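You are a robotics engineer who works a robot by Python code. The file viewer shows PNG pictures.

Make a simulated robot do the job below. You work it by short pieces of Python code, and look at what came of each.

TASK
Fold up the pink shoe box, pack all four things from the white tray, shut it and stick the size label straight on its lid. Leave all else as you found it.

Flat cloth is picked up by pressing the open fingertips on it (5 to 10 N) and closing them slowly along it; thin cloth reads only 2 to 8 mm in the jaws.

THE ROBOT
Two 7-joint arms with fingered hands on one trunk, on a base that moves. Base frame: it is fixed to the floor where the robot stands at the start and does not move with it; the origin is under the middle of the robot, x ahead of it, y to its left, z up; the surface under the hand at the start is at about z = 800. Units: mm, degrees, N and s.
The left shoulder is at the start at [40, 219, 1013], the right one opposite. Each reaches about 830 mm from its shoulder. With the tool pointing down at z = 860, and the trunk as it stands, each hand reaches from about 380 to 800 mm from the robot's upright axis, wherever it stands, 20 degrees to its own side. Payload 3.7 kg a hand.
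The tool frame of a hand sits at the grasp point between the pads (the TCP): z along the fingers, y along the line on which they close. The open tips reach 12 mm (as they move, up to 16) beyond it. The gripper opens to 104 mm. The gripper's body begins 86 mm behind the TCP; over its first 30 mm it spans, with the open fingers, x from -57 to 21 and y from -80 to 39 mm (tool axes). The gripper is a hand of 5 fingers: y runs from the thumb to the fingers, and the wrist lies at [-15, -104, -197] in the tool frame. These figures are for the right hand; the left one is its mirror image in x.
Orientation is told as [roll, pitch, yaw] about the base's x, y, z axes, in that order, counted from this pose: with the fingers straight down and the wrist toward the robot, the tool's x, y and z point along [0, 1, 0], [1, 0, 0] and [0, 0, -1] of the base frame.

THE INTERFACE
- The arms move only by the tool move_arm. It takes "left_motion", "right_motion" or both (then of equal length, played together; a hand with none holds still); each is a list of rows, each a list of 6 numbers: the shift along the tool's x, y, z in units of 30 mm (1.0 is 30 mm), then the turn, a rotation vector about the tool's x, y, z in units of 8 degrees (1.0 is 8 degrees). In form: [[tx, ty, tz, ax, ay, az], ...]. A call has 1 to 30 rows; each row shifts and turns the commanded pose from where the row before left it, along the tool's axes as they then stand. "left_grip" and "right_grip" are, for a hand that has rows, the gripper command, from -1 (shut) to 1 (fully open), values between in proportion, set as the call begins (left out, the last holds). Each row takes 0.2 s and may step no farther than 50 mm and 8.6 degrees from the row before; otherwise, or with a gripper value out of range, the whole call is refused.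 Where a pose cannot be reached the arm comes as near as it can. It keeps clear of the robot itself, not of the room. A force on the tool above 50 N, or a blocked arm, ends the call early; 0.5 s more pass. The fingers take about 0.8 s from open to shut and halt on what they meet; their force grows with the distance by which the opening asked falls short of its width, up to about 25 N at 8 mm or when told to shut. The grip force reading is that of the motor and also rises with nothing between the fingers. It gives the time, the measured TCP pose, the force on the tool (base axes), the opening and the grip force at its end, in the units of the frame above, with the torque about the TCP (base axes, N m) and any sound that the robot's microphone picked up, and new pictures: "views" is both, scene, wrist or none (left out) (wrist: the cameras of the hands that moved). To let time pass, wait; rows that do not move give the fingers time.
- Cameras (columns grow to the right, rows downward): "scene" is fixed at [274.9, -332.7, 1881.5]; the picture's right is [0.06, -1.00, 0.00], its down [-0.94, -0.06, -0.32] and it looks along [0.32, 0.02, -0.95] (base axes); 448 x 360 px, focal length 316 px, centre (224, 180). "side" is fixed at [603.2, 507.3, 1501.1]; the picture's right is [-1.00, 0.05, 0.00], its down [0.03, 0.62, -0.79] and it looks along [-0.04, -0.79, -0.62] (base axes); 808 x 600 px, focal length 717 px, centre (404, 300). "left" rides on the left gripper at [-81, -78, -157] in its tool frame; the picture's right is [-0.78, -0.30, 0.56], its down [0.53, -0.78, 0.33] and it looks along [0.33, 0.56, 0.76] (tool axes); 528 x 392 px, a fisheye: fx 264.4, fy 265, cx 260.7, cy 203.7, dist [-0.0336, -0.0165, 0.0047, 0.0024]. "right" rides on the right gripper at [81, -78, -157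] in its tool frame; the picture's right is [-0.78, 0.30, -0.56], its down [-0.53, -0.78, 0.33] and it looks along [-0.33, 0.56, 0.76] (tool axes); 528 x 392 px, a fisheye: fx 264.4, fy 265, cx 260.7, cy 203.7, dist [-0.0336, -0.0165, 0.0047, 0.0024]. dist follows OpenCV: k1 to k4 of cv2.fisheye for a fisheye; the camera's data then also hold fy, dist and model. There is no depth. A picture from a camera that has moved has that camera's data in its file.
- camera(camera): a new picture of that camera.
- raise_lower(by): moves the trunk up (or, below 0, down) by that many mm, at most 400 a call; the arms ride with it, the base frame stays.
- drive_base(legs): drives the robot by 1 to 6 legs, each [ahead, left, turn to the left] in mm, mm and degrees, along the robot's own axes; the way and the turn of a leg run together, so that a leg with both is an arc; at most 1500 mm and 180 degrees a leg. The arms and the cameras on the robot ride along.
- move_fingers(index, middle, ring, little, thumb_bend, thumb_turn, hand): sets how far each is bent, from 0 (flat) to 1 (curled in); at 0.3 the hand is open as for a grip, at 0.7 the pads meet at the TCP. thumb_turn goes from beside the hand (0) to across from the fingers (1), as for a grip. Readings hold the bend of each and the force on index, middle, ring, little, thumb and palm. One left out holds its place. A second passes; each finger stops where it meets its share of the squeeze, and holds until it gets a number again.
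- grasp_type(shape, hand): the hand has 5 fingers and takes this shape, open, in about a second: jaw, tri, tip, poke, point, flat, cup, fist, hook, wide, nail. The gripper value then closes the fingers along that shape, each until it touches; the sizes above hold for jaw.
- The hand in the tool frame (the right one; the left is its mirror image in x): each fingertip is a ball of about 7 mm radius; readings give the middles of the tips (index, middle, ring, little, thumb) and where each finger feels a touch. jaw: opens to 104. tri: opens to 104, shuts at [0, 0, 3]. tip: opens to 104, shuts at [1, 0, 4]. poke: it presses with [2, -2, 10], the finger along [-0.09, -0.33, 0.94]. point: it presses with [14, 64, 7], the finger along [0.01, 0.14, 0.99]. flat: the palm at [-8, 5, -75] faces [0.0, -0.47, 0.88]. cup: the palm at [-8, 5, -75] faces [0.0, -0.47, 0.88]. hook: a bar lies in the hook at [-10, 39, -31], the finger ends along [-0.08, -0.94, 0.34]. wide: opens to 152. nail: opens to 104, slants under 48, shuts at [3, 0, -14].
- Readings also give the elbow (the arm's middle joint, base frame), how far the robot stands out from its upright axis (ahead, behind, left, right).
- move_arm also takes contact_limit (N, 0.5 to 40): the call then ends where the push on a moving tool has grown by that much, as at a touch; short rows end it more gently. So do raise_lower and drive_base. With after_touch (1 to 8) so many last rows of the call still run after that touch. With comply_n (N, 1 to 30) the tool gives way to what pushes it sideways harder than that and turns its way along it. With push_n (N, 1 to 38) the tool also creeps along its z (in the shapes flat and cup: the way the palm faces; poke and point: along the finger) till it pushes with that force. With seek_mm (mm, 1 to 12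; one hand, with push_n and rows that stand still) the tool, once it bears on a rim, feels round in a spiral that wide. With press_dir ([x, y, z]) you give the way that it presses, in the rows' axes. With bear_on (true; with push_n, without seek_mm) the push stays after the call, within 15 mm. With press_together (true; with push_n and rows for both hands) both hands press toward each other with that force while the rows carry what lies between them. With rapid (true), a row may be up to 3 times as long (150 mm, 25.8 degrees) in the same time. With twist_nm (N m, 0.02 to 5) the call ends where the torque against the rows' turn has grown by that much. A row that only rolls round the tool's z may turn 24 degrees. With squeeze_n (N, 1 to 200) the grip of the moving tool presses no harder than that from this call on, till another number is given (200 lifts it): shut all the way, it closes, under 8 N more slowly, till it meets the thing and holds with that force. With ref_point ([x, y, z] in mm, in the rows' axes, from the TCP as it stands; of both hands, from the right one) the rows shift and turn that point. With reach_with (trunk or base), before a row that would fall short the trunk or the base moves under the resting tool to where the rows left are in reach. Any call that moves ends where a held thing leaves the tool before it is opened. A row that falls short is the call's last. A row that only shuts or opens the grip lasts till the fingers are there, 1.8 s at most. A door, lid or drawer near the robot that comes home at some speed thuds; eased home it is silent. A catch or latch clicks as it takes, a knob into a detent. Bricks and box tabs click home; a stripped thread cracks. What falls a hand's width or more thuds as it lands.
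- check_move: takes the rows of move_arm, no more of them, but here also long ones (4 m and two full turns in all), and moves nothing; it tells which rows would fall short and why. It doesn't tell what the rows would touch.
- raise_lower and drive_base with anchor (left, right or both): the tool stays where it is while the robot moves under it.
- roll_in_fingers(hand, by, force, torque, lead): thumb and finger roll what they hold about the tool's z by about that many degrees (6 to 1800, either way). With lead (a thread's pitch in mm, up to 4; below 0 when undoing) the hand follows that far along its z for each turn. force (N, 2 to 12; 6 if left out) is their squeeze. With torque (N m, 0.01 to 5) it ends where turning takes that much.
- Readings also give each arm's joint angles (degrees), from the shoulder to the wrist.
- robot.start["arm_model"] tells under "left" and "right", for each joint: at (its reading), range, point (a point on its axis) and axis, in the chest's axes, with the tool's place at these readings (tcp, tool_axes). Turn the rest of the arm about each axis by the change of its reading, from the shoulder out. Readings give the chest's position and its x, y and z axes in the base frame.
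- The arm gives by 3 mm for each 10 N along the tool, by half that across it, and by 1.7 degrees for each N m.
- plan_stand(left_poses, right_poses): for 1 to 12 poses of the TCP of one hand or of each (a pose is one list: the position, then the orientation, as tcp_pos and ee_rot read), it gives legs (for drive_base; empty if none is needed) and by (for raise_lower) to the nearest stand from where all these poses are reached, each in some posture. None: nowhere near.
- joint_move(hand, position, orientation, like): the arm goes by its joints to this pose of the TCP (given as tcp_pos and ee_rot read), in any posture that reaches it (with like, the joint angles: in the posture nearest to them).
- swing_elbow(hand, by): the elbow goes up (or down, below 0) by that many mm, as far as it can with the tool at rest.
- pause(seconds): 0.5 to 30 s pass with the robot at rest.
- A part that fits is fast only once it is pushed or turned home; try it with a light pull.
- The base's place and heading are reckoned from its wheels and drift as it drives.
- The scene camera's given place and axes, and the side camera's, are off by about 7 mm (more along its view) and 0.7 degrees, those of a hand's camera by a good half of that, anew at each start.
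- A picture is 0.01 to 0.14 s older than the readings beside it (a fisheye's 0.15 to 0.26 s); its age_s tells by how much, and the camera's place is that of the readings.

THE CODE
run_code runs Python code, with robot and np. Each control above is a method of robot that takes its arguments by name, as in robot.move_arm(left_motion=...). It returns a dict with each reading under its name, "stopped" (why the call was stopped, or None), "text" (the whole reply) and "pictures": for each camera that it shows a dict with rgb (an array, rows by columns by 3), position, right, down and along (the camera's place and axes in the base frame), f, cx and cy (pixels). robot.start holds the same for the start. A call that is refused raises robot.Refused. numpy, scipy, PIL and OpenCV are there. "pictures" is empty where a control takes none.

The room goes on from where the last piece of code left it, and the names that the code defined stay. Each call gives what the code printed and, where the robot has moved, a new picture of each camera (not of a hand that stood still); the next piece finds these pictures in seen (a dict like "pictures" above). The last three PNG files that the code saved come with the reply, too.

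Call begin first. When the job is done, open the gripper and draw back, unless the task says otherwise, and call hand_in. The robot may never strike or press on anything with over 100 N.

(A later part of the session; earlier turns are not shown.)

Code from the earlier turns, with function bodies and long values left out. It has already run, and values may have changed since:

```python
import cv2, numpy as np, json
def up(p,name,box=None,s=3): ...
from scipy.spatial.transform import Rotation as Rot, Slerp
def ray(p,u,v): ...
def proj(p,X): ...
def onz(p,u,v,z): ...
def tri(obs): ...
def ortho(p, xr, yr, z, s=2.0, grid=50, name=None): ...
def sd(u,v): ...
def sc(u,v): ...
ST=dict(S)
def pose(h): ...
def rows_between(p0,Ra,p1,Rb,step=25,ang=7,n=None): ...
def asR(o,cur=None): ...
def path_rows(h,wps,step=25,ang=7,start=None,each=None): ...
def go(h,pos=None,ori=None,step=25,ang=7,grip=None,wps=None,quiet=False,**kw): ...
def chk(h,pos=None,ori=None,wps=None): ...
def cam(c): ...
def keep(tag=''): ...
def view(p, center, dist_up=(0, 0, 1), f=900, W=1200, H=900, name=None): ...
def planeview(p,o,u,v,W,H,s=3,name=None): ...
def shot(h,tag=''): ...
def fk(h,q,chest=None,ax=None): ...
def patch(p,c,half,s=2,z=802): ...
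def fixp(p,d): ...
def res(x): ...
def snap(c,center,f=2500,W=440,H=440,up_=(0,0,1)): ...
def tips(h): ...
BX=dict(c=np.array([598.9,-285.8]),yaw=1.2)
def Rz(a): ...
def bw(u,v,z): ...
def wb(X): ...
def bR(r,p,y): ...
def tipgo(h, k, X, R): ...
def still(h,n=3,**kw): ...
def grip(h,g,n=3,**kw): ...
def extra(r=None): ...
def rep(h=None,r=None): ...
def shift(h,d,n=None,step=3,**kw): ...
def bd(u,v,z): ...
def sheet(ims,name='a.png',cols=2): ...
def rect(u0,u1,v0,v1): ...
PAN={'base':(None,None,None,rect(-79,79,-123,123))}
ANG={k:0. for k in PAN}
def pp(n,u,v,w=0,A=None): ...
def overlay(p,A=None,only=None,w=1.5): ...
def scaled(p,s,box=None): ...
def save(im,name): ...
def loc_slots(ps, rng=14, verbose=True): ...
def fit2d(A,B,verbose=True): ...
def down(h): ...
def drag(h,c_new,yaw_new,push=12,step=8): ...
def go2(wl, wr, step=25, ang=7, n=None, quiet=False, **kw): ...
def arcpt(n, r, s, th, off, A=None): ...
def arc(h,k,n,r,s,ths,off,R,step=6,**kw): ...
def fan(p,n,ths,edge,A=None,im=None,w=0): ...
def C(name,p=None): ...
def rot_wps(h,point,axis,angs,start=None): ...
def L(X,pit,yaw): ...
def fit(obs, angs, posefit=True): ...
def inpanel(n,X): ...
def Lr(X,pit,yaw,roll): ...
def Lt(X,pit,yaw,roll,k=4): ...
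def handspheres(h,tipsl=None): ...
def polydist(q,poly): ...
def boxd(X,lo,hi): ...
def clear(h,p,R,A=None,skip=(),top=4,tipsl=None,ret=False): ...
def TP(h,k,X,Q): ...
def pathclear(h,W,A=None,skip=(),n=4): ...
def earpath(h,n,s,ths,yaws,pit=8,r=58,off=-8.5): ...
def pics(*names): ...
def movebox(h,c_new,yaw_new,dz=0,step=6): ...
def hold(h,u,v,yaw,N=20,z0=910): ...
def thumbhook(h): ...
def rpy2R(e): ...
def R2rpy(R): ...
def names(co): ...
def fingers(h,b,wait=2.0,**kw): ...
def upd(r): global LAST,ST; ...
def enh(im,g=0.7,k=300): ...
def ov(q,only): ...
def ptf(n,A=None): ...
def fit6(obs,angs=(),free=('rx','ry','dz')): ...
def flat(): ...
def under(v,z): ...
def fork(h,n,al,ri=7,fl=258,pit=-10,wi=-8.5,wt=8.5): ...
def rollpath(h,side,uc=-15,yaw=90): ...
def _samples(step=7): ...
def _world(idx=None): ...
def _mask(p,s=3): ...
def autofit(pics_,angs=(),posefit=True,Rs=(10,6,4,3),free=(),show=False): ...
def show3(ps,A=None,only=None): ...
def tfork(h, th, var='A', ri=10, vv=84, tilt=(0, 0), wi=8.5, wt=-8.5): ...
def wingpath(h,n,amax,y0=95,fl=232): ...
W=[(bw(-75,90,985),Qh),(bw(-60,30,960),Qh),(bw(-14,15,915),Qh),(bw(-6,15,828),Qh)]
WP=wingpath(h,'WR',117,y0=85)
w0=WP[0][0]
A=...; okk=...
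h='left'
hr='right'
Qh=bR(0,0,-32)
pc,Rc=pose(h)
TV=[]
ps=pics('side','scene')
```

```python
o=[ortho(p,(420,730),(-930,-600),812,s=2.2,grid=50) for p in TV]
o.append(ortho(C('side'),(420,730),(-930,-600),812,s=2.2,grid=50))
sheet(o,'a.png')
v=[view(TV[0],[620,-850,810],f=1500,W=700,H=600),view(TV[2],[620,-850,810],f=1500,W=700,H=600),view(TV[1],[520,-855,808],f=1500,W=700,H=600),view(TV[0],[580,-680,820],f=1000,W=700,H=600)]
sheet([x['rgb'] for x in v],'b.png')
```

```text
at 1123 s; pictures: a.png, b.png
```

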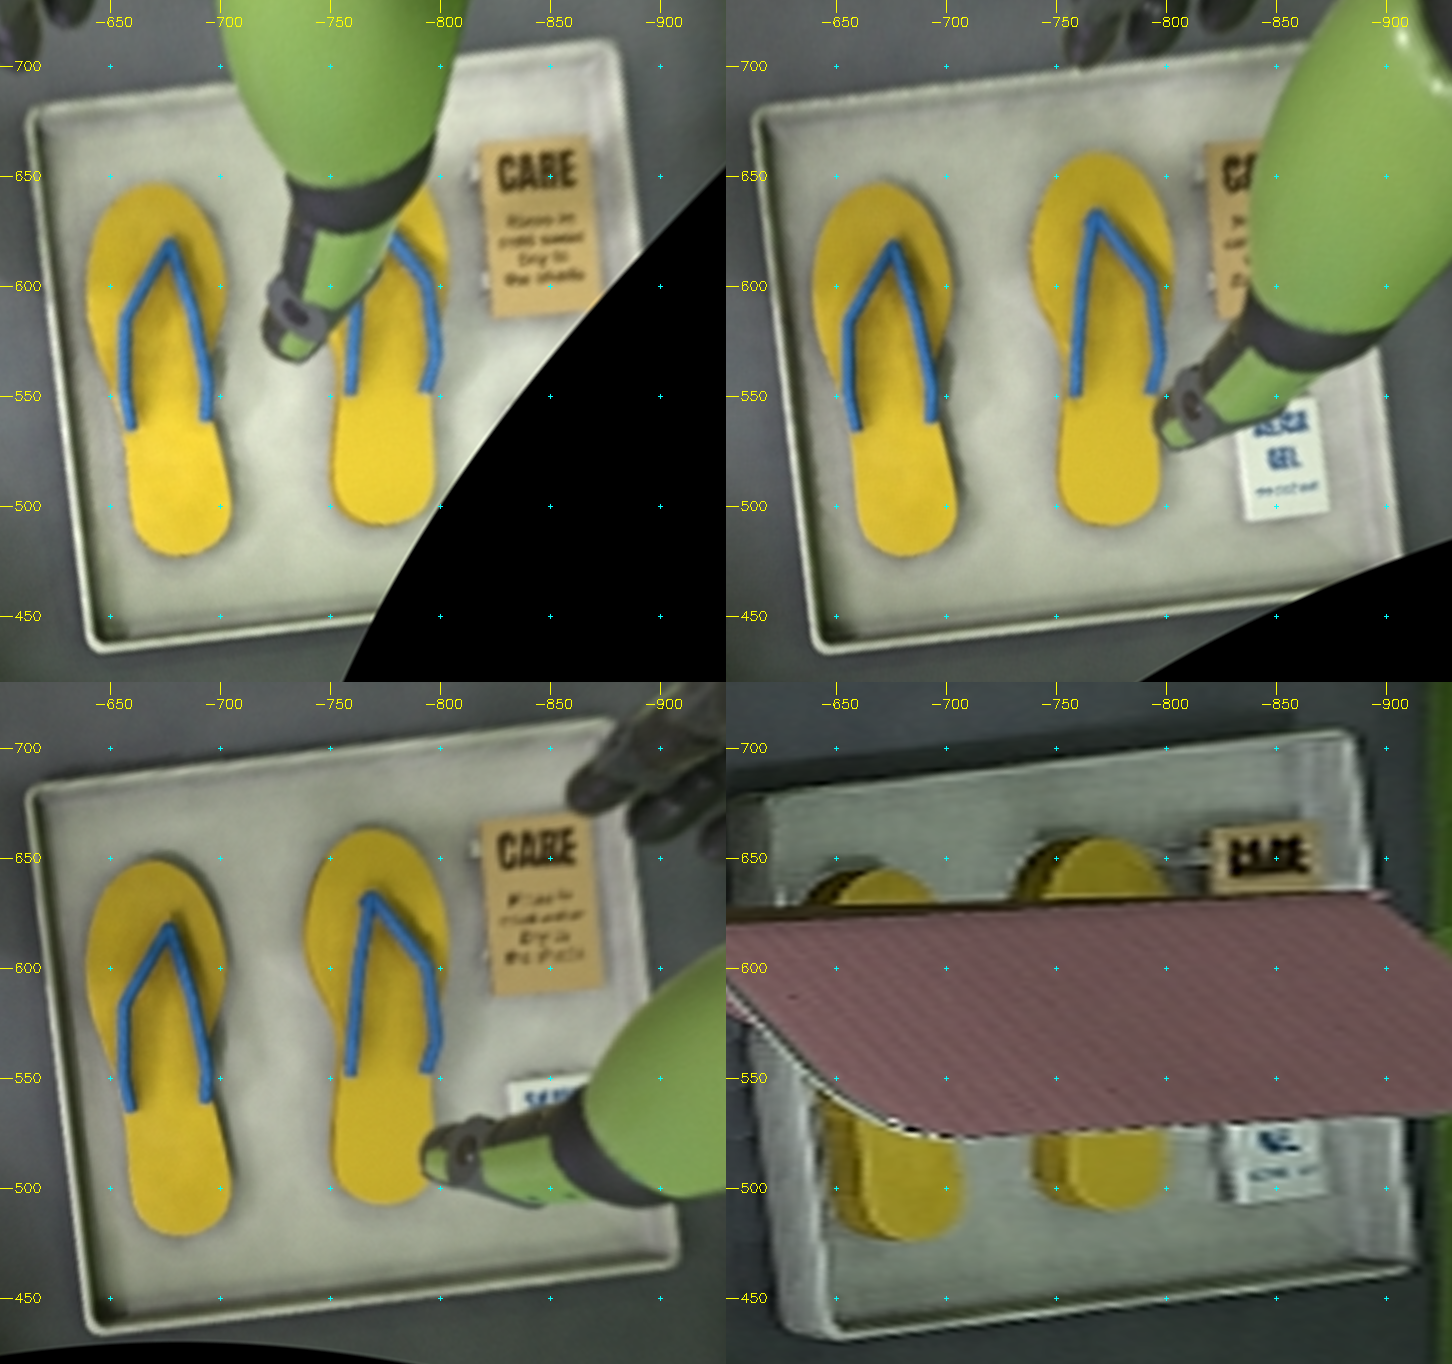

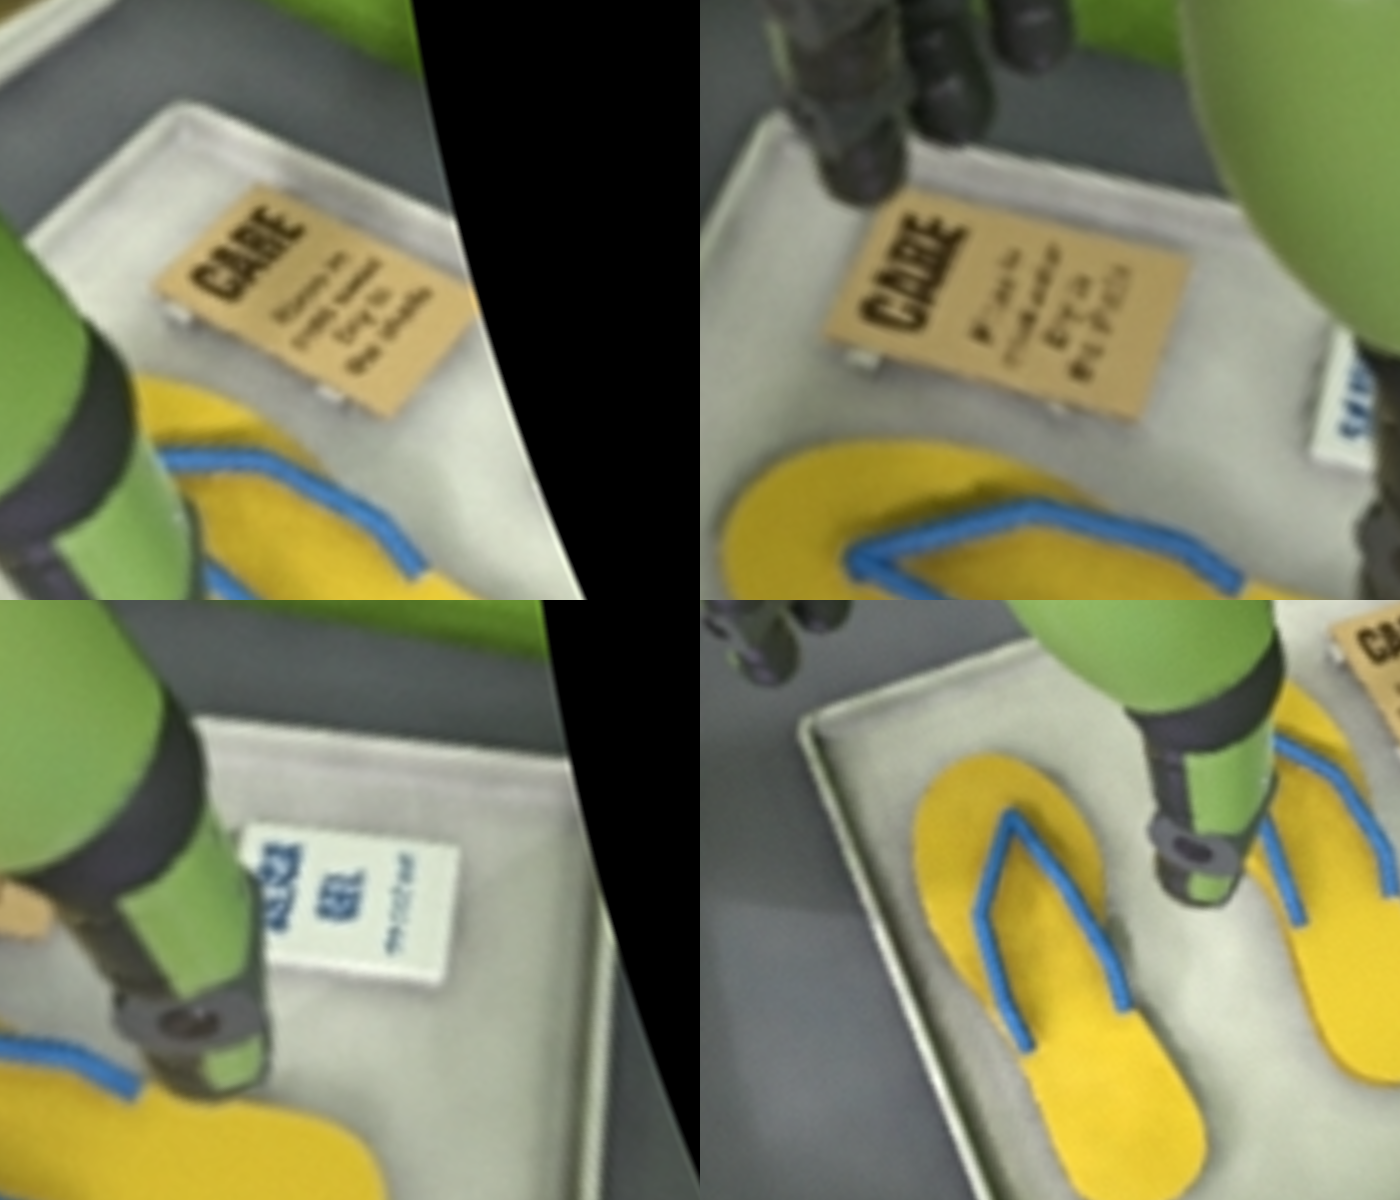

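```python
q=scaled(TV[2],1.4)
for px in [(405,760-549),(420,900-549),(437,1070-549)]: print('wall',onz(q,*px,800).round())
def outline(p,xr,yr,z):
    im=ortho(p,xr,yr,z,s=2,grid=0).astype(int)
    m=(((im[...,0]-im[...,2])>70)&(im[...,1]>90)|((im[...,2]-im[...,0])>40)).astype(np.uint8)
    m=cv2.morphologyEx(m,cv2.MORPH_CLOSE,np.ones((7,7),np.uint8))
    n,lab,stt,cen=cv2.connectedComponentsWithStats(m);k=1+stt[1:,4].argmax();rr,cc=np.where(lab==k)
    return np.stack([xr[1]-rr/2,yr[1]-cc/2],1)
SA=[]
for yr in [(-715,-630),(-812,-728)]:
    Pts=outline(TV[2],(460,680),yr,814);c=Pts.mean(0);ev,evec=np.linalg.eigh(np.cov(Pts.T));a=evec[:,1]*np.sign(evec[0,1]);b=np.array([-a[1],a[0]])
    s_,t_=(Pts-c)@a,(Pts-c)@b
    print('c',c.round(1),'dir',np.degrees(np.arctan2(a[1],a[0])).round(1),'len',s_.min().round(),s_.max().round())
    print([(k,t_[abs(s_-k)<1].min().round(1),t_[abs(s_-k)<1].max().round(1)) for k in(-65,-50,-35,-20,-5,10,30,50)])
    SA.append((c,a,b))
```

```text
wall [ 809. -947.  800.]
wall [ 617. -943.  800.]
wall [ 409. -950.  800.]
c [ 566.  -673.4] dir 6.5 len -87.0 82.0
[(-65, np.float64(-23.8), np.float64(21.5)), (-50, np.float64(-23.0), np.float64(21.3)), (-35, np.float64(-20.9), np.float64(21.1)), (-20, np.float64(-20.5), np.float64(20.9)), (-5, np.float64(-20.7), np.float64(24.6)), (10, np.float64(-25.5), np.float64(28.9)), (30, np.float64(-31.8), np.float64(30.8)), (50, np.float64(-30.9), np.float64(27.5))]
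c [ 581.1 -771.1] dir 2.0 len -88.0 81.0
[(-65, np.float64(-16.7), np.float64(23.9)), (-50, np.float64(-22.7), np.float64(22.9)), (-35, np.float64(-22.2), np.float64(21.4)), (-20, np.float64(-27.3), np.float64(18.8)), (-5, np.float64(-27.7), np.float64(20.8)), (10, np.float64(-25.8), np.float64(27.7)), (30, np.float64(-32.0), np.float64(32.6)), (50, np.float64(-29.7), np.float64(29.9))]
at 1123 s; pictures: none, as the robot has not moved
```

```python
h='right'
c,a,b=SA[0];yw=96.5
G1=np.array([*(c+a*-28+b*-2.5),0])
r=chk(h,wps=[(G1+[0,0,930],[0,0,yw]),(G1+[0,0,814],[0,0,yw])]);assert 'every row' in r['text']
go(h,G1+[0,0,930],[0,0,yw],step=15)
upd(robot.grasp_type(shape='tri',hand=h));grip(h,0.05,n=8);print(ST['right_fingertips'],ST['right_opening'],ST['right_bend'],ST['right_elbow'])
go(h,G1+[0,0,850],[0,0,yw],step=10);print(ST['right_elbow'])
p=pics('right')[0]
def marks(p,Xs,col=(255,0,255),rad=7):
    im=p['rgb'].copy()
    for X in Xs:
        cir=np.array(X)+rad*np.stack([np.cos(np.linspace(0,6.3,24)),np.sin(np.linspace(0,6.3,24)),np.zeros(24)],1)
        cv2.polylines(im,[np.round(proj(p,cir)*16).astype(np.int32)],True,col,1,cv2.LINE_AA,4)
    return im
T_=tips(h);T_[:,2]=812
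q=dict(p);q=scaled(p,2);q['rgb']=marks(q,T_[[0,1,4]])
save(q['rgb'],'a.png');save(ortho(q,(440,700),(-760,-600),813,s=3),'b.png')
```

```text
every row is in reach
right fingertips at the last pose, as now bent (base frame): [[527.0, -631.0, 812.0], [544.0, -629.0, 812.0], [561.0, -627.0, 816.0], [576.0, -625.0, 831.0], [544.0, -729.0, 812.0]]
R p [538.1, -679.6, 931.8] r [-0.2, -0.4, 96.5] F [-0.5, 0.6, -0.6] op 84.7 ff [0.0, 0.0, 0.1, 0.1, 0.0, 0.0]  | t 1127.0  
[[9.9, 34.4, 4.3], [-8.5, 34.5, 3.9], [-24.4, -7.0, -55.1], [-36.9, -8.0, -61.4], [-0.8, -34.0, 2.4]] 53.6 [0.49, 0.49, 0.95, 0.96, 0.5, 1.0] [270.0, -785.4, 1086.3]
R p [538.8, -679.5, 848.2] r [0.5, 0.4, 96.8] F [-0.3, 0.5, 0.0] op 53.6 ff [0.0, 0.0, 0.0, 0.0, 0.1, 0.0]  | t 1133.2  
[273.5, -783.5, 1064.0]
at 1134 s; pictures: scene, right, side, a.png, b.png
```

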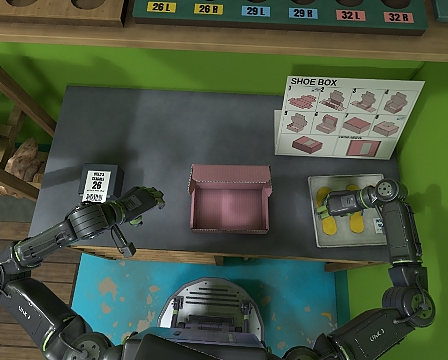

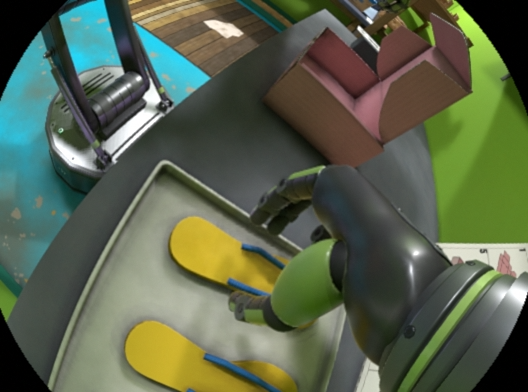

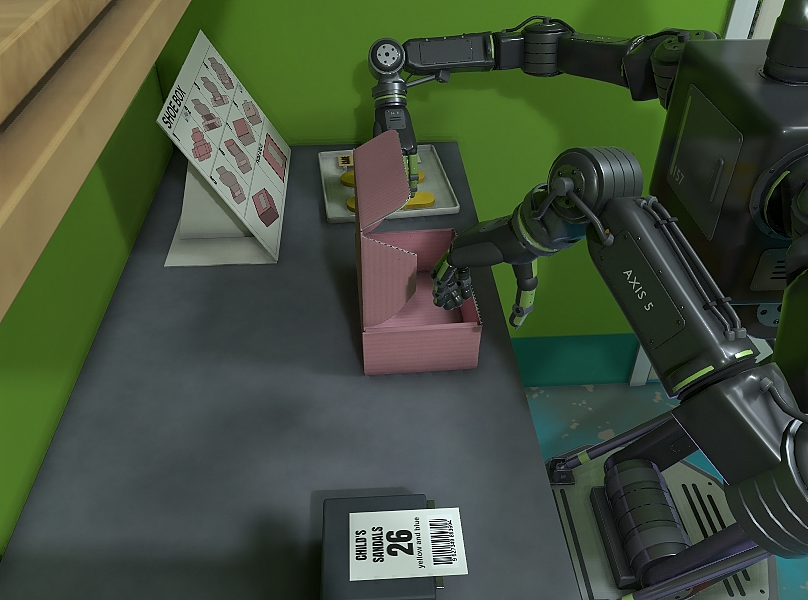

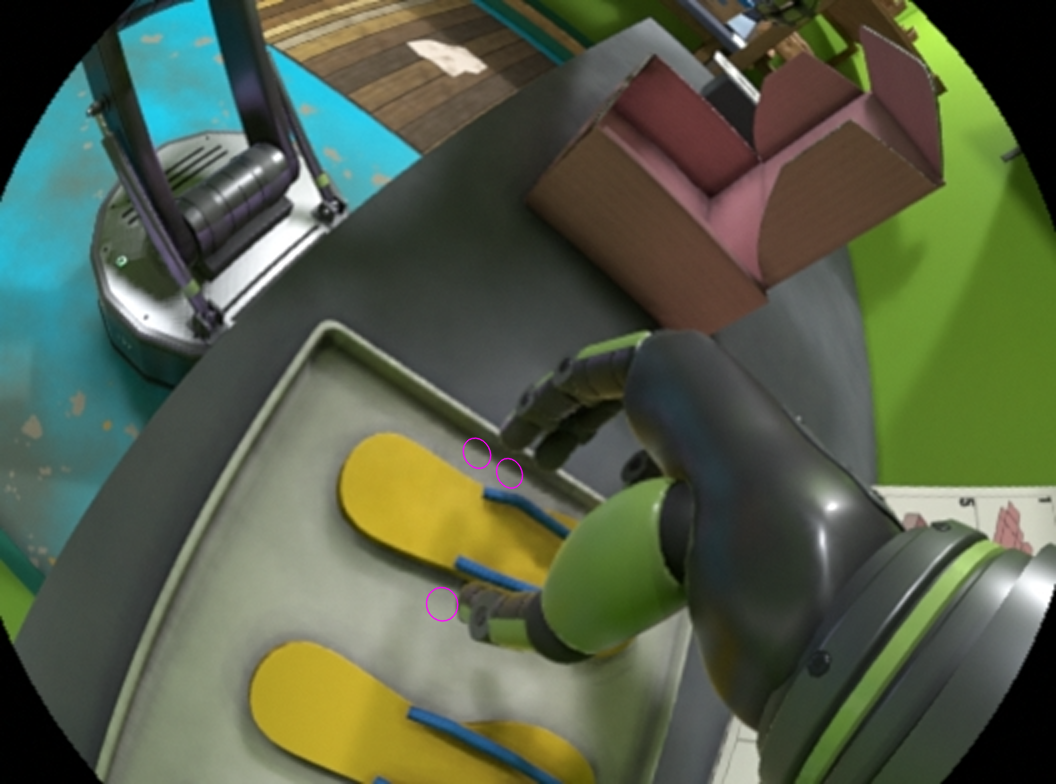

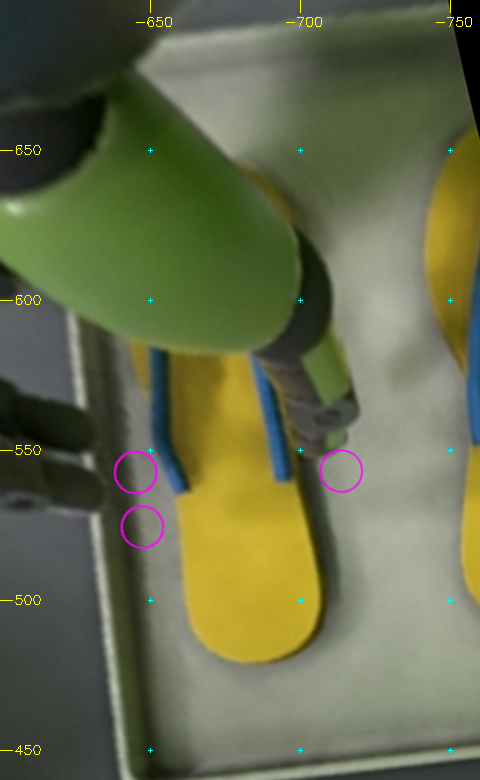

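```python
h='right'
G1=np.array([539,-682,0.])
go(h,G1+[0,0,828],[0,0,yw],step=5,contact_limit=2)
go(h,G1+[0,0,809],[0,0,yw],step=2,contact_limit=2)
print(ST['right_finger forces'],LAST.get('right_touch'))
zt=pose(h)[0][2]
if zt<817:
    shift(h,[0,0,1.2],n=1)
    grip(h,-1,n=9,squeeze_n=14);rep(h)
    shift(h,[0,0,30],step=5);still(h,3);rep(h)
p=pics('right')[0];save(scaled(p,2)['rgb'],'a.png')
```

```text
R p [539.2, -681.3, 827.9] r [-0.2, -0.2, 96.3] F [0.7, 0.0, 0.7] op 53.6 ff [0.0, 0.0, 0.0, 0.0, 0.0, 0.0]  | t 1135.0  
R p [539.9, -682.4, 815.5] r [-0.4, -0.4, 96.4] F [-0.4, -0.6, 1.0] op 53.8 ff [0.3, 0.9, 0.0, 0.0, 0.3, 0.1] [None, [-9.3, 48.2, 0.2], None, None, None] | t 1137.4 STOP stopped in row 9 (right hand): the force on the tool changed by as much as was asked; the  
[0.3, 0.9, 0.0, 0.0, 0.3, 0.1] [None, [-9.3, 48.2, 0.2], None, None, None]
R p [538.9, -682.6, 817.0] r [-0.4, -0.2, 96.2] F [0.3, 0.2, 0.5] op 35.7 ff [6.3, 6.6, 0.0, 0.0, 12.3, 0.0] [[8.1, 19.5, 3.9], [-9.5, 21.5, 4.3], None, None, [1.1, -22.6, 3.2]] | t 1140.3  
R p [539.2, -681.7, 847.6] r [-0.3, -0.2, 96.3] F [-0.5, -0.4, -0.9] op 35.3 ff [6.2, 6.1, 0.1, 0.0, 12.3, 0.0] [[7.9, 19.4, 3.5], [-9.3, 20.8, 3.6], None, None, [0.9, -22.4, 3.2]] | t 1142.6
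at 1143 s; pictures: scene, right, side, a.png
```

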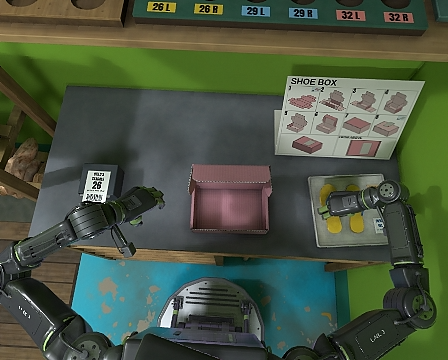

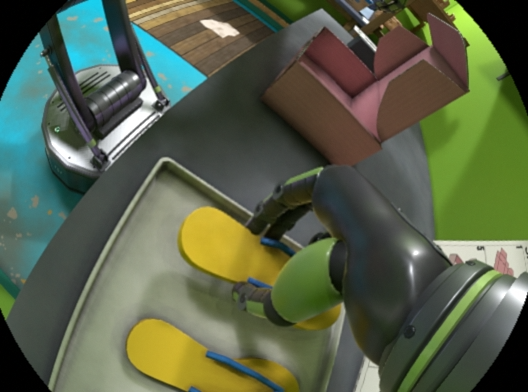

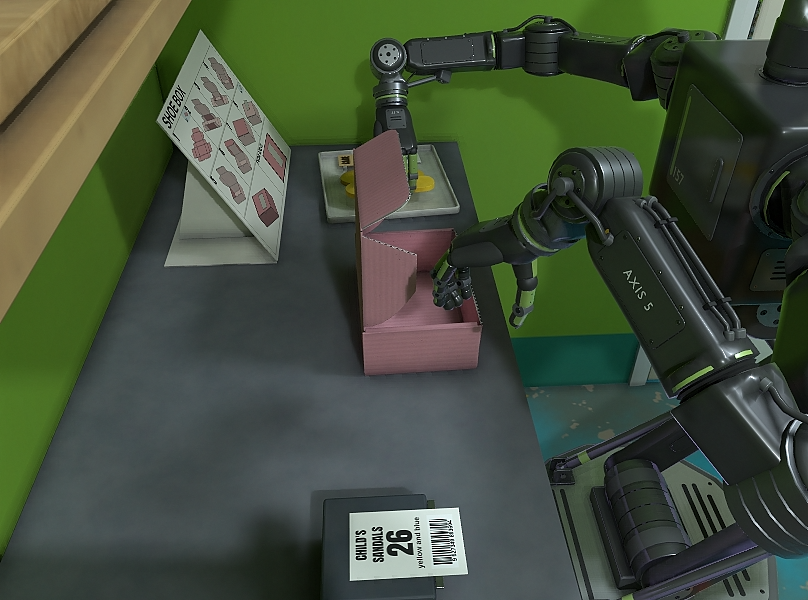

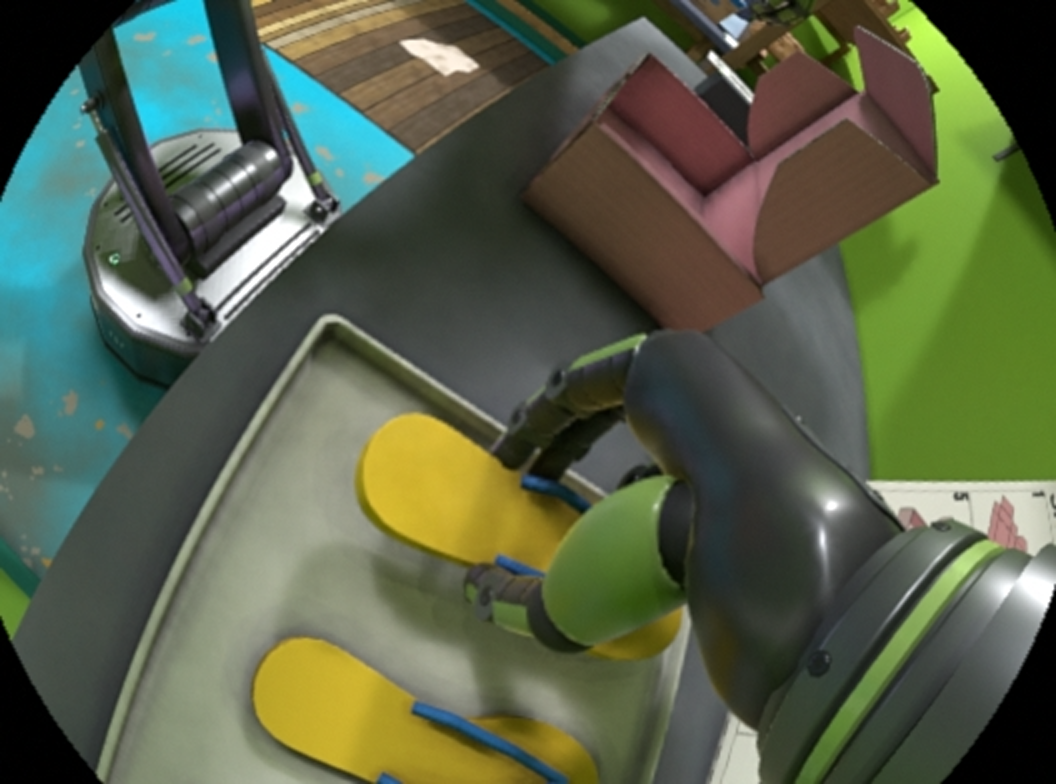

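```python
h='right'
def objclear(p,R,pts,A=None,top=3):
    res={};tf={n:ptf(n,A) for n in PAN}
    for c in pts:
        X=p+R@np.array(c[:3],float)
        for n in PAN:
            if n[1:2]=='e': continue
            d=polydist((X-tf[n][1])@tf[n][0],PAN[n][3])-c[3];res[n]=min(res.get(n,1e9),d)
    return ' '.join('obj/%s:%.0f'%kv for kv in sorted(res.items(),key=lambda kv:kv[1])[:top])
SAND=[(x,y*s,z,2) for x,y in [(59,0),(52,17),(35,24),(0,22),(-35,30),(-60,33),(-90,25),(-110,0)] for s in(1,-1) for z in(4,13)]+[(-40,20,-22,3),(-40,-20,-22,3),(-85,0,-8,3)]
def pc2(h,W,pts,n=2,skip=()):
    p,R=pose(h)
    for q,Q in W:
        Q=asR(Q,R);sl=Slerp([0,1],Rot.from_matrix([R,Q]))
        for t in np.linspace(0,1,n+1)[1:]:
            P_=p+(np.array(q)-p)*t;Q_=sl(t).as_matrix();print('  ',clear(h,P_,Q_,None,skip,top=3),'|',objclear(P_,Q_,pts))
        p,R=np.array(q,float),Q;print('--')
pc,Rc=pose(h);Qb=bR(0,0,0)
W=[(np.array([pc[0],pc[1],925]),Rc),(bw(-45,-260,930),bR(0,0,15)),(bw(-55,-150,930),Qb),(bw(-55,0,930),Qb),(bw(-18,12,915),Qb)]
W2=[(bw(-12,12,835),Qb),(bw(27,12,826),Qb),(bw(27,12,817),Qb)]
pc2(h,W+W2,SAND);r=chk(h,wps=W+W2);assert 'every row' in r['text']
for w in W:
    r=go(h,wps=[w],step=12,ang=5,quiet=True);print(ST['right_opening'],ST['right_force'],ST['right_elbow'])
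    if r['stopped']: break
ps=pics('side','left','right')
autofit(ps,angs=('lid',),Rs=(6,4,3));show3(ps)
```

```text
f0/tray:53 f1/tray:53 th/tray:54 | obj/OR:179 obj/SR:180 obj/IR:186
   f0/tray:91 f1/tray:92 th/tray:92 | obj/SR:182 obj/OR:182 obj/WR:188
--
   f0/tray:94 f1/tray:94 th/tray:95 | obj/OR:134 obj/SR:134 obj/F:139
   f1/tray:97 th/tray:98 f0/tray:100 | obj/SR:84 obj/OR:84 obj/IR:91
--
   f0/WR:66 palm/WR:73 f0/SR:75 | obj/OR:40 obj/SR:40 obj/IR:44
   f0/WR:21 f1/WR:35 palm/WR:35 | obj/IR:33 obj/SR:33 obj/OR:34
--
   f2/WR:23 f1/WR:23 palm/WR:27 | obj/IR:33 obj/SR:33 obj/F:34
   th/F:39 palm/tuck:54 f0/F:60 | obj/IR:33 obj/SR:33 obj/F:34
--
   th/F:35 palm/tuck:49 f1/lid:52 | obj/IR:28 obj/SR:28 obj/F:30
   f1/lid:34 f0/lid:39 th/F:41 | obj/SR:25 obj/IR:25 obj/OR:29
--
   th/F:24 f1/lid:31 f0/lid:36 | obj/IR:15 obj/SR:17 obj/OR:22
   th/F:17 f0/base:20 f1/base:21 | obj/IR:15 obj/base:17 obj/OR:22
--
   f1/B:9 f1/lid:11 f0/B:14 | obj/base:12 obj/IR:15 obj/OR:21
   f1/B:-10 f0/B:-5 f1/lid:-5 | obj/base:8 obj/B:15 obj/IR:15
--
   f1/B:-10 f0/B:-5 f1/lid:-3 | obj/base:4 obj/B:15 obj/IR:15
   f1/B:-10 f0/B:-5 f1/lid:-3 | obj/base:-1 obj/B:15 obj/IR:15
--
every row is in reach
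right fingertips at the last pose, as now bent (base frame): [[589.0, -315.0, 811.0], [591.0, -333.0, 811.0], [563.0, -351.0, 881.0], [563.0, -363.0, 886.0], [538.0, -328.0, 812.0]]
35.3 [0.6, 0.3, -0.5] [269.9, -785.8, 1087.8]
35.3 [0.2, 0.3, 0.2] [179.6, -820.3, 1105.2]
35.3 [0.2, 0.6, -0.9] [279.8, -779.6, 1082.7]
35.1 [0.7, 0.3, -0.8] [398.3, -647.3, 1060.3]
35.1 [0.1, -0.9, 0.2] [401.9, -637.5, 1048.4]
fit c [ 540.3 -337.6] yaw 2.8 {} {'lid': -1.1} n [187, 211, 139] med 0.60
at 1157 s; pictures: scene, right, side, a.png
```

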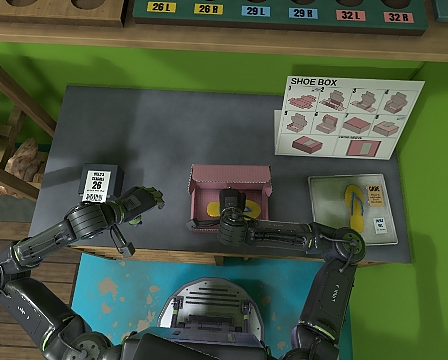

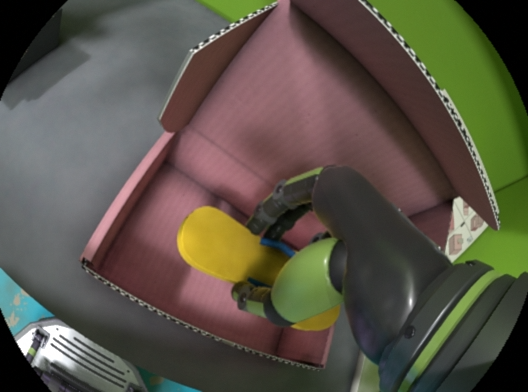

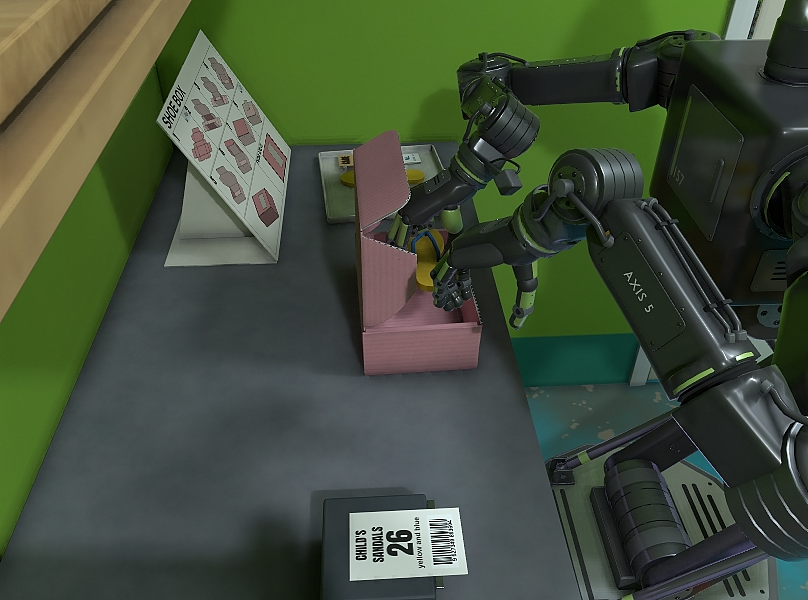

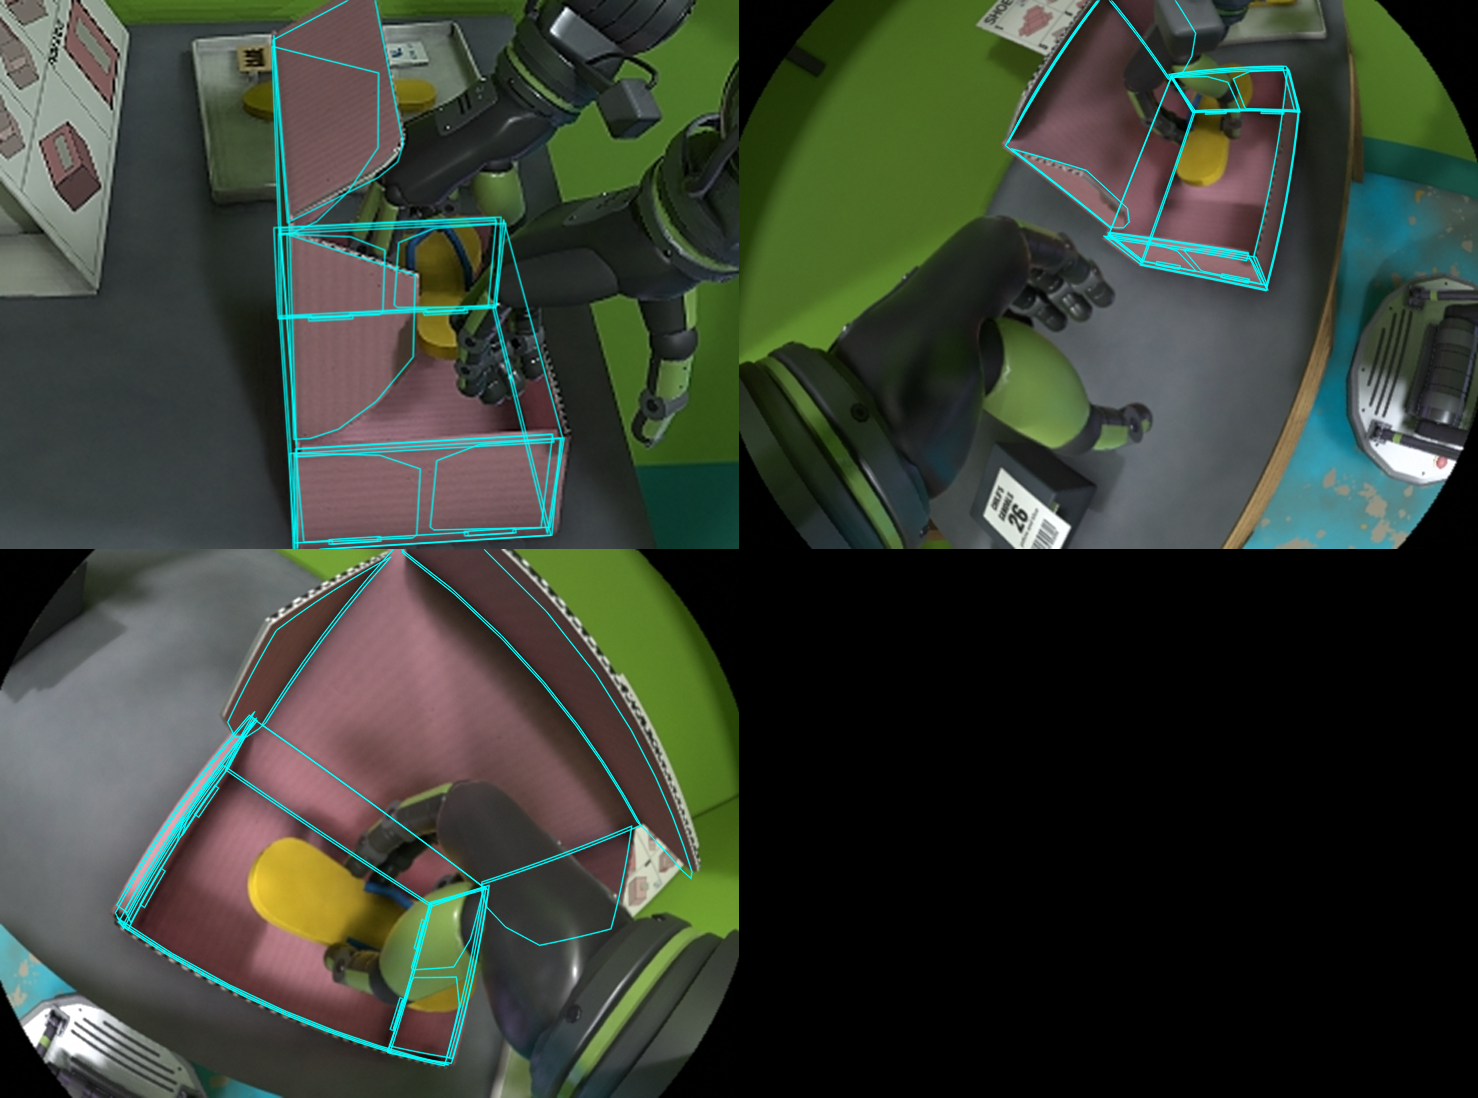

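```python
h='right';Qb=bR(0,0,0)
go(h,wps=[(bw(-12,13,840),Qb),(bw(9,13,828),Qb)],step=8)
go(h,bw(9,13,812),Qb,step=2,contact_limit=1.5)
grip(h,-0.05,n=5);rep(h)
go(h,wps=[(bw(6,13,850),Qb),(bw(-20,13,905),Qb)],step=6)
upd(robot.grasp_type(shape='jaw',hand=h));grip(h,-1,n=6,squeeze_n=4)
ps=pics('side','left','right')
autofit(ps,Rs=(5,3,3))
def boxview(p,z=812,s=3,ur=(-100,100),vr=(-135,135),grid=25):
    V,U=np.meshgrid(np.arange(vr[1],vr[0],-1/s),np.arange(ur[1],ur[0],-1/s))
    X=np.stack([U.ravel(),V.ravel(),0*U.ravel()],-1)@Rz(BX['yaw']).T+[*BX['c'],z]
    uv=proj(p,X).reshape(U.shape+(2,)).astype(np.float32);im=cv2.remap(p['rgb'],uv[...,0],uv[...,1],cv2.INTER_CUBIC).copy()
    px=lambda u,v:(int((vr[1]-v)*s),int((ur[1]-u)*s))
    for u in range(-75,76,grid):
        cv2.putText(im,str(u),(2,px(u,0)[1]+4),0,0.45,(255,255,0),1)
        for v in range(-100,101,grid): cv2.drawMarker(im,px(u,v),(0,255,255),cv2.MARKER_CROSS,5,1)
    for v in range(-100,101,grid): cv2.putText(im,str(v),(px(0,v)[0]-12,14),0,0.45,(255,255,0),1)
    cv2.rectangle(im,px(77.5,115.4),px(-77.5,-115.4),(0,255,255),1)
    return im
save(boxview(ps[2]),'a.png')
```

```text
R p [548.2, -325.4, 826.7] r [0.0, 0.5, 3.1] F [0.7, 0.1, -0.6] op 35.1 ff [6.8, 6.5, 0.0, 0.0, 13.3, 0.1] [[8.2, 19.0, 4.0], [-8.5, 21.5, 3.8], None, None, [1.5, -22.1, 3.0]] | t 1160.5  
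R p [549.0, -323.4, 815.7] r [0.0, 0.0, 2.6] F [-0.6, 0.4, 0.6] op 35.1 ff [6.4, 6.9, 0.0, 0.0, 13.2, 0.1] [[7.2, 19.3, 4.4], [-8.9, 20.9, 4.0], None, None, [1.3, -21.4, 2.8]] | t 1162.8 STOP stopped in row 8 (right hand): the force on the tool changed by as much as was asked; the  
R p [549.1, -323.5, 815.4] r [0.0, 0.0, 2.6] F [0.3, -0.6, 0.1] op 49.9 ff [0.1, 0.0, 0.1, 0.0, 0.0, 0.0]  | t 1164.6  
R p [519.0, -325.2, 906.4] r [0.0, 0.0, 2.6] F [-0.3, 0.9, -1.1] op 49.9 ff [0.0, 0.1, 0.0, 0.0, 0.0, 0.1]  | t 1168.4  
fit c [ 539.9 -338. ] yaw 2.8 {} {} n [215, 215, 87] med 0.49
at 1177 s; pictures: scene, right, side, a.png
```

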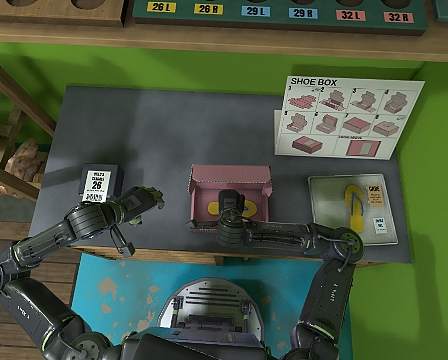

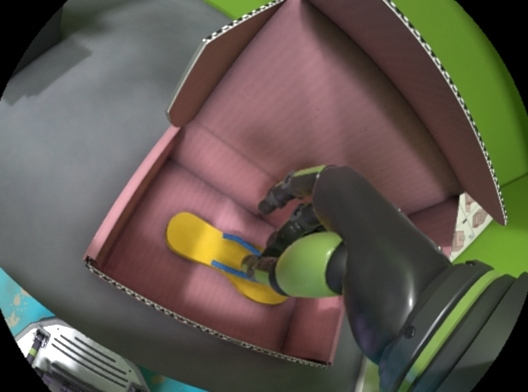

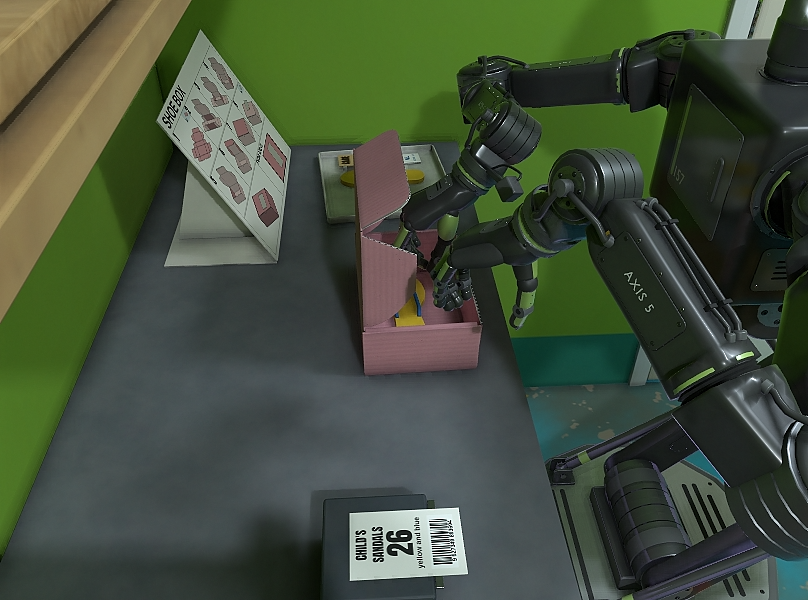

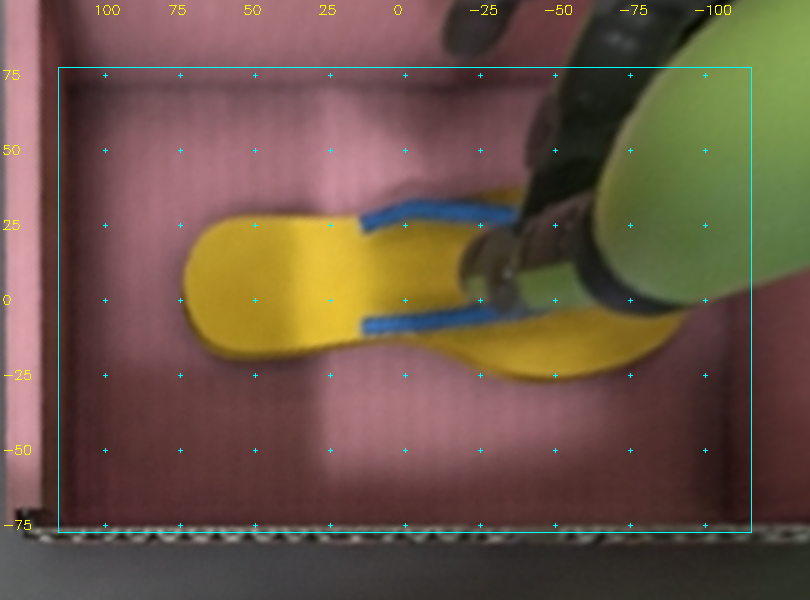

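```python
h='right'
grip(h,-0.3,n=4,squeeze_n=12);grip(h,-0.93,n=8);print(ST['right_fingertips'],ST['right_bend'])
Qp=bR(0,8,-8)
W=[(bw(-37,0,900),Qp),(bw(-37,0,816),Qp),(bw(5,0,816),Qp)]
pathclear(h,W,n=2,skip=('base',));r=chk(h,wps=W)
```

```text
[[5.9, 9.2, 3.7], [-10.9, 9.1, 3.5], [-27.7, 8.7, 0.2], [-43.4, 11.2, -12.5], [-0.1, -9.9, 3.3]] [0.69, 0.69, 0.69, 0.69, 0.69, 1.0]
   th/F:40 f1/lid:51 flange/tuck:52
   th/F:31 f2/F:45 f1/F:46
--
   th/F:16 f2/F:40 f1/F:43
   f0/table:4 f1/table:4 th/table:6
--
   f0/table:4 f1/table:4 th/table:6
   f0/table:4 f1/table:4 th/table:6
--
every row is in reach
right fingertips at the last pose, as now bent (base frame): [[553.0, -333.0, 810.0], [552.0, -350.0, 810.0], [551.0, -367.0, 814.0], [553.0, -382.0, 825.0], [534.0, -338.0, 814.0]]
at 1182 s; pictures: scene, right, side
```

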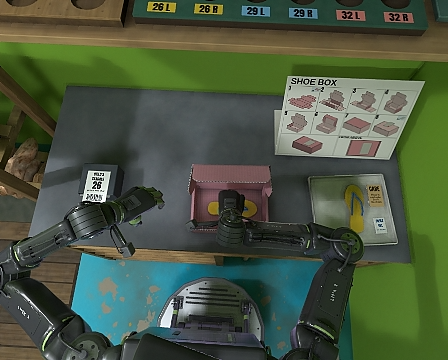

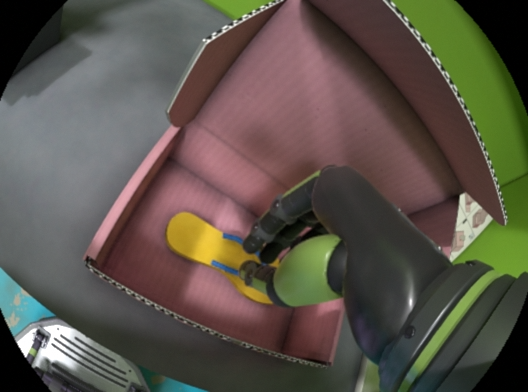

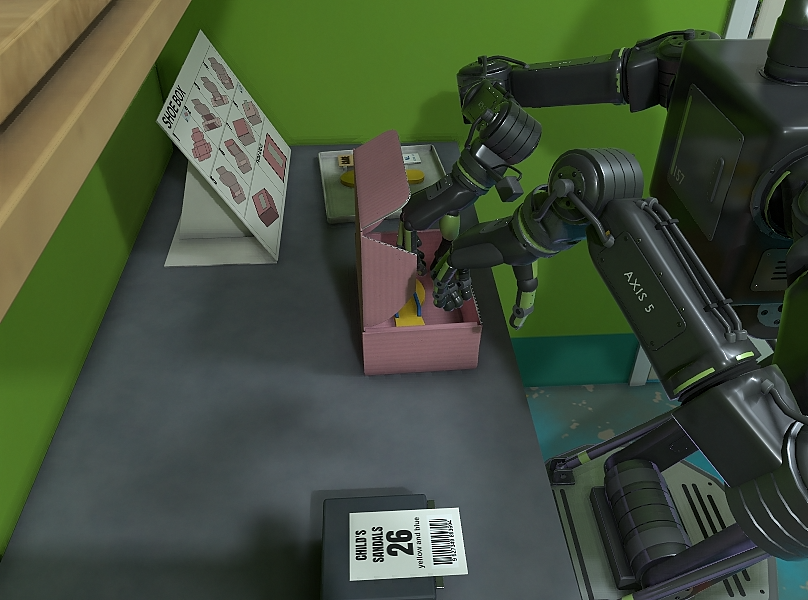

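```python
h='right'
go(h,wps=[(bw(-42,2,900),Qp),(bw(-42,2,835),Qp)],step=10,quiet=True)
go(h,bw(-42,2,817.5),Qp,step=3,contact_limit=1.5)
go(h,bw(-12,2,817.5),Qp,step=3);print(LAST.get('right_touch'))
p1=pics('right')[0]
go(h,bw(-2,2,817.5),Qp,step=3,contact_limit=1.5)
p2=pics('right')[0]
sheet([boxview(p1),boxview(p2)],'a.png',cols=1)
```

```text
R p [497.6, -338.8, 820.6] r [0.0, 7.9, -5.2] F [-0.6, -0.8, 0.1] op 3.0 ff [0.0, 0.3, 0.1, 0.0, 0.0, 0.1] [None, [-10.3, 32.6, -7.1], None, None, None] | t 1186.6 STOP stopped in row 5 (right hand): the force on the tool changed by as much as was asked; the  
R p [526.5, -336.5, 820.0] r [0.0, 8.1, -5.5] F [-3.1, -1.3, 6.6] op 3.3 ff [0.0, 6.2, 0.1, 0.0, 0.1, 0.1] [None, [-10.8, 32.5, -7.2], None, None, None] | t 1189.3  
[None, [-10.8, 32.5, -7.2], None, None, None]
R p [531.7, -335.8, 821.0] r [-0.3, 7.9, -5.5] F [-0.1, 0.0, -0.3] op 3.1 ff [0.1, 0.1, 0.0, 0.0, 0.0, 0.0]  | t 1191.0 STOP stopped in row 3 (right hand): the force on the tool changed by as much as was asked; the
at 1191 s; pictures: scene, right, side, a.png
```

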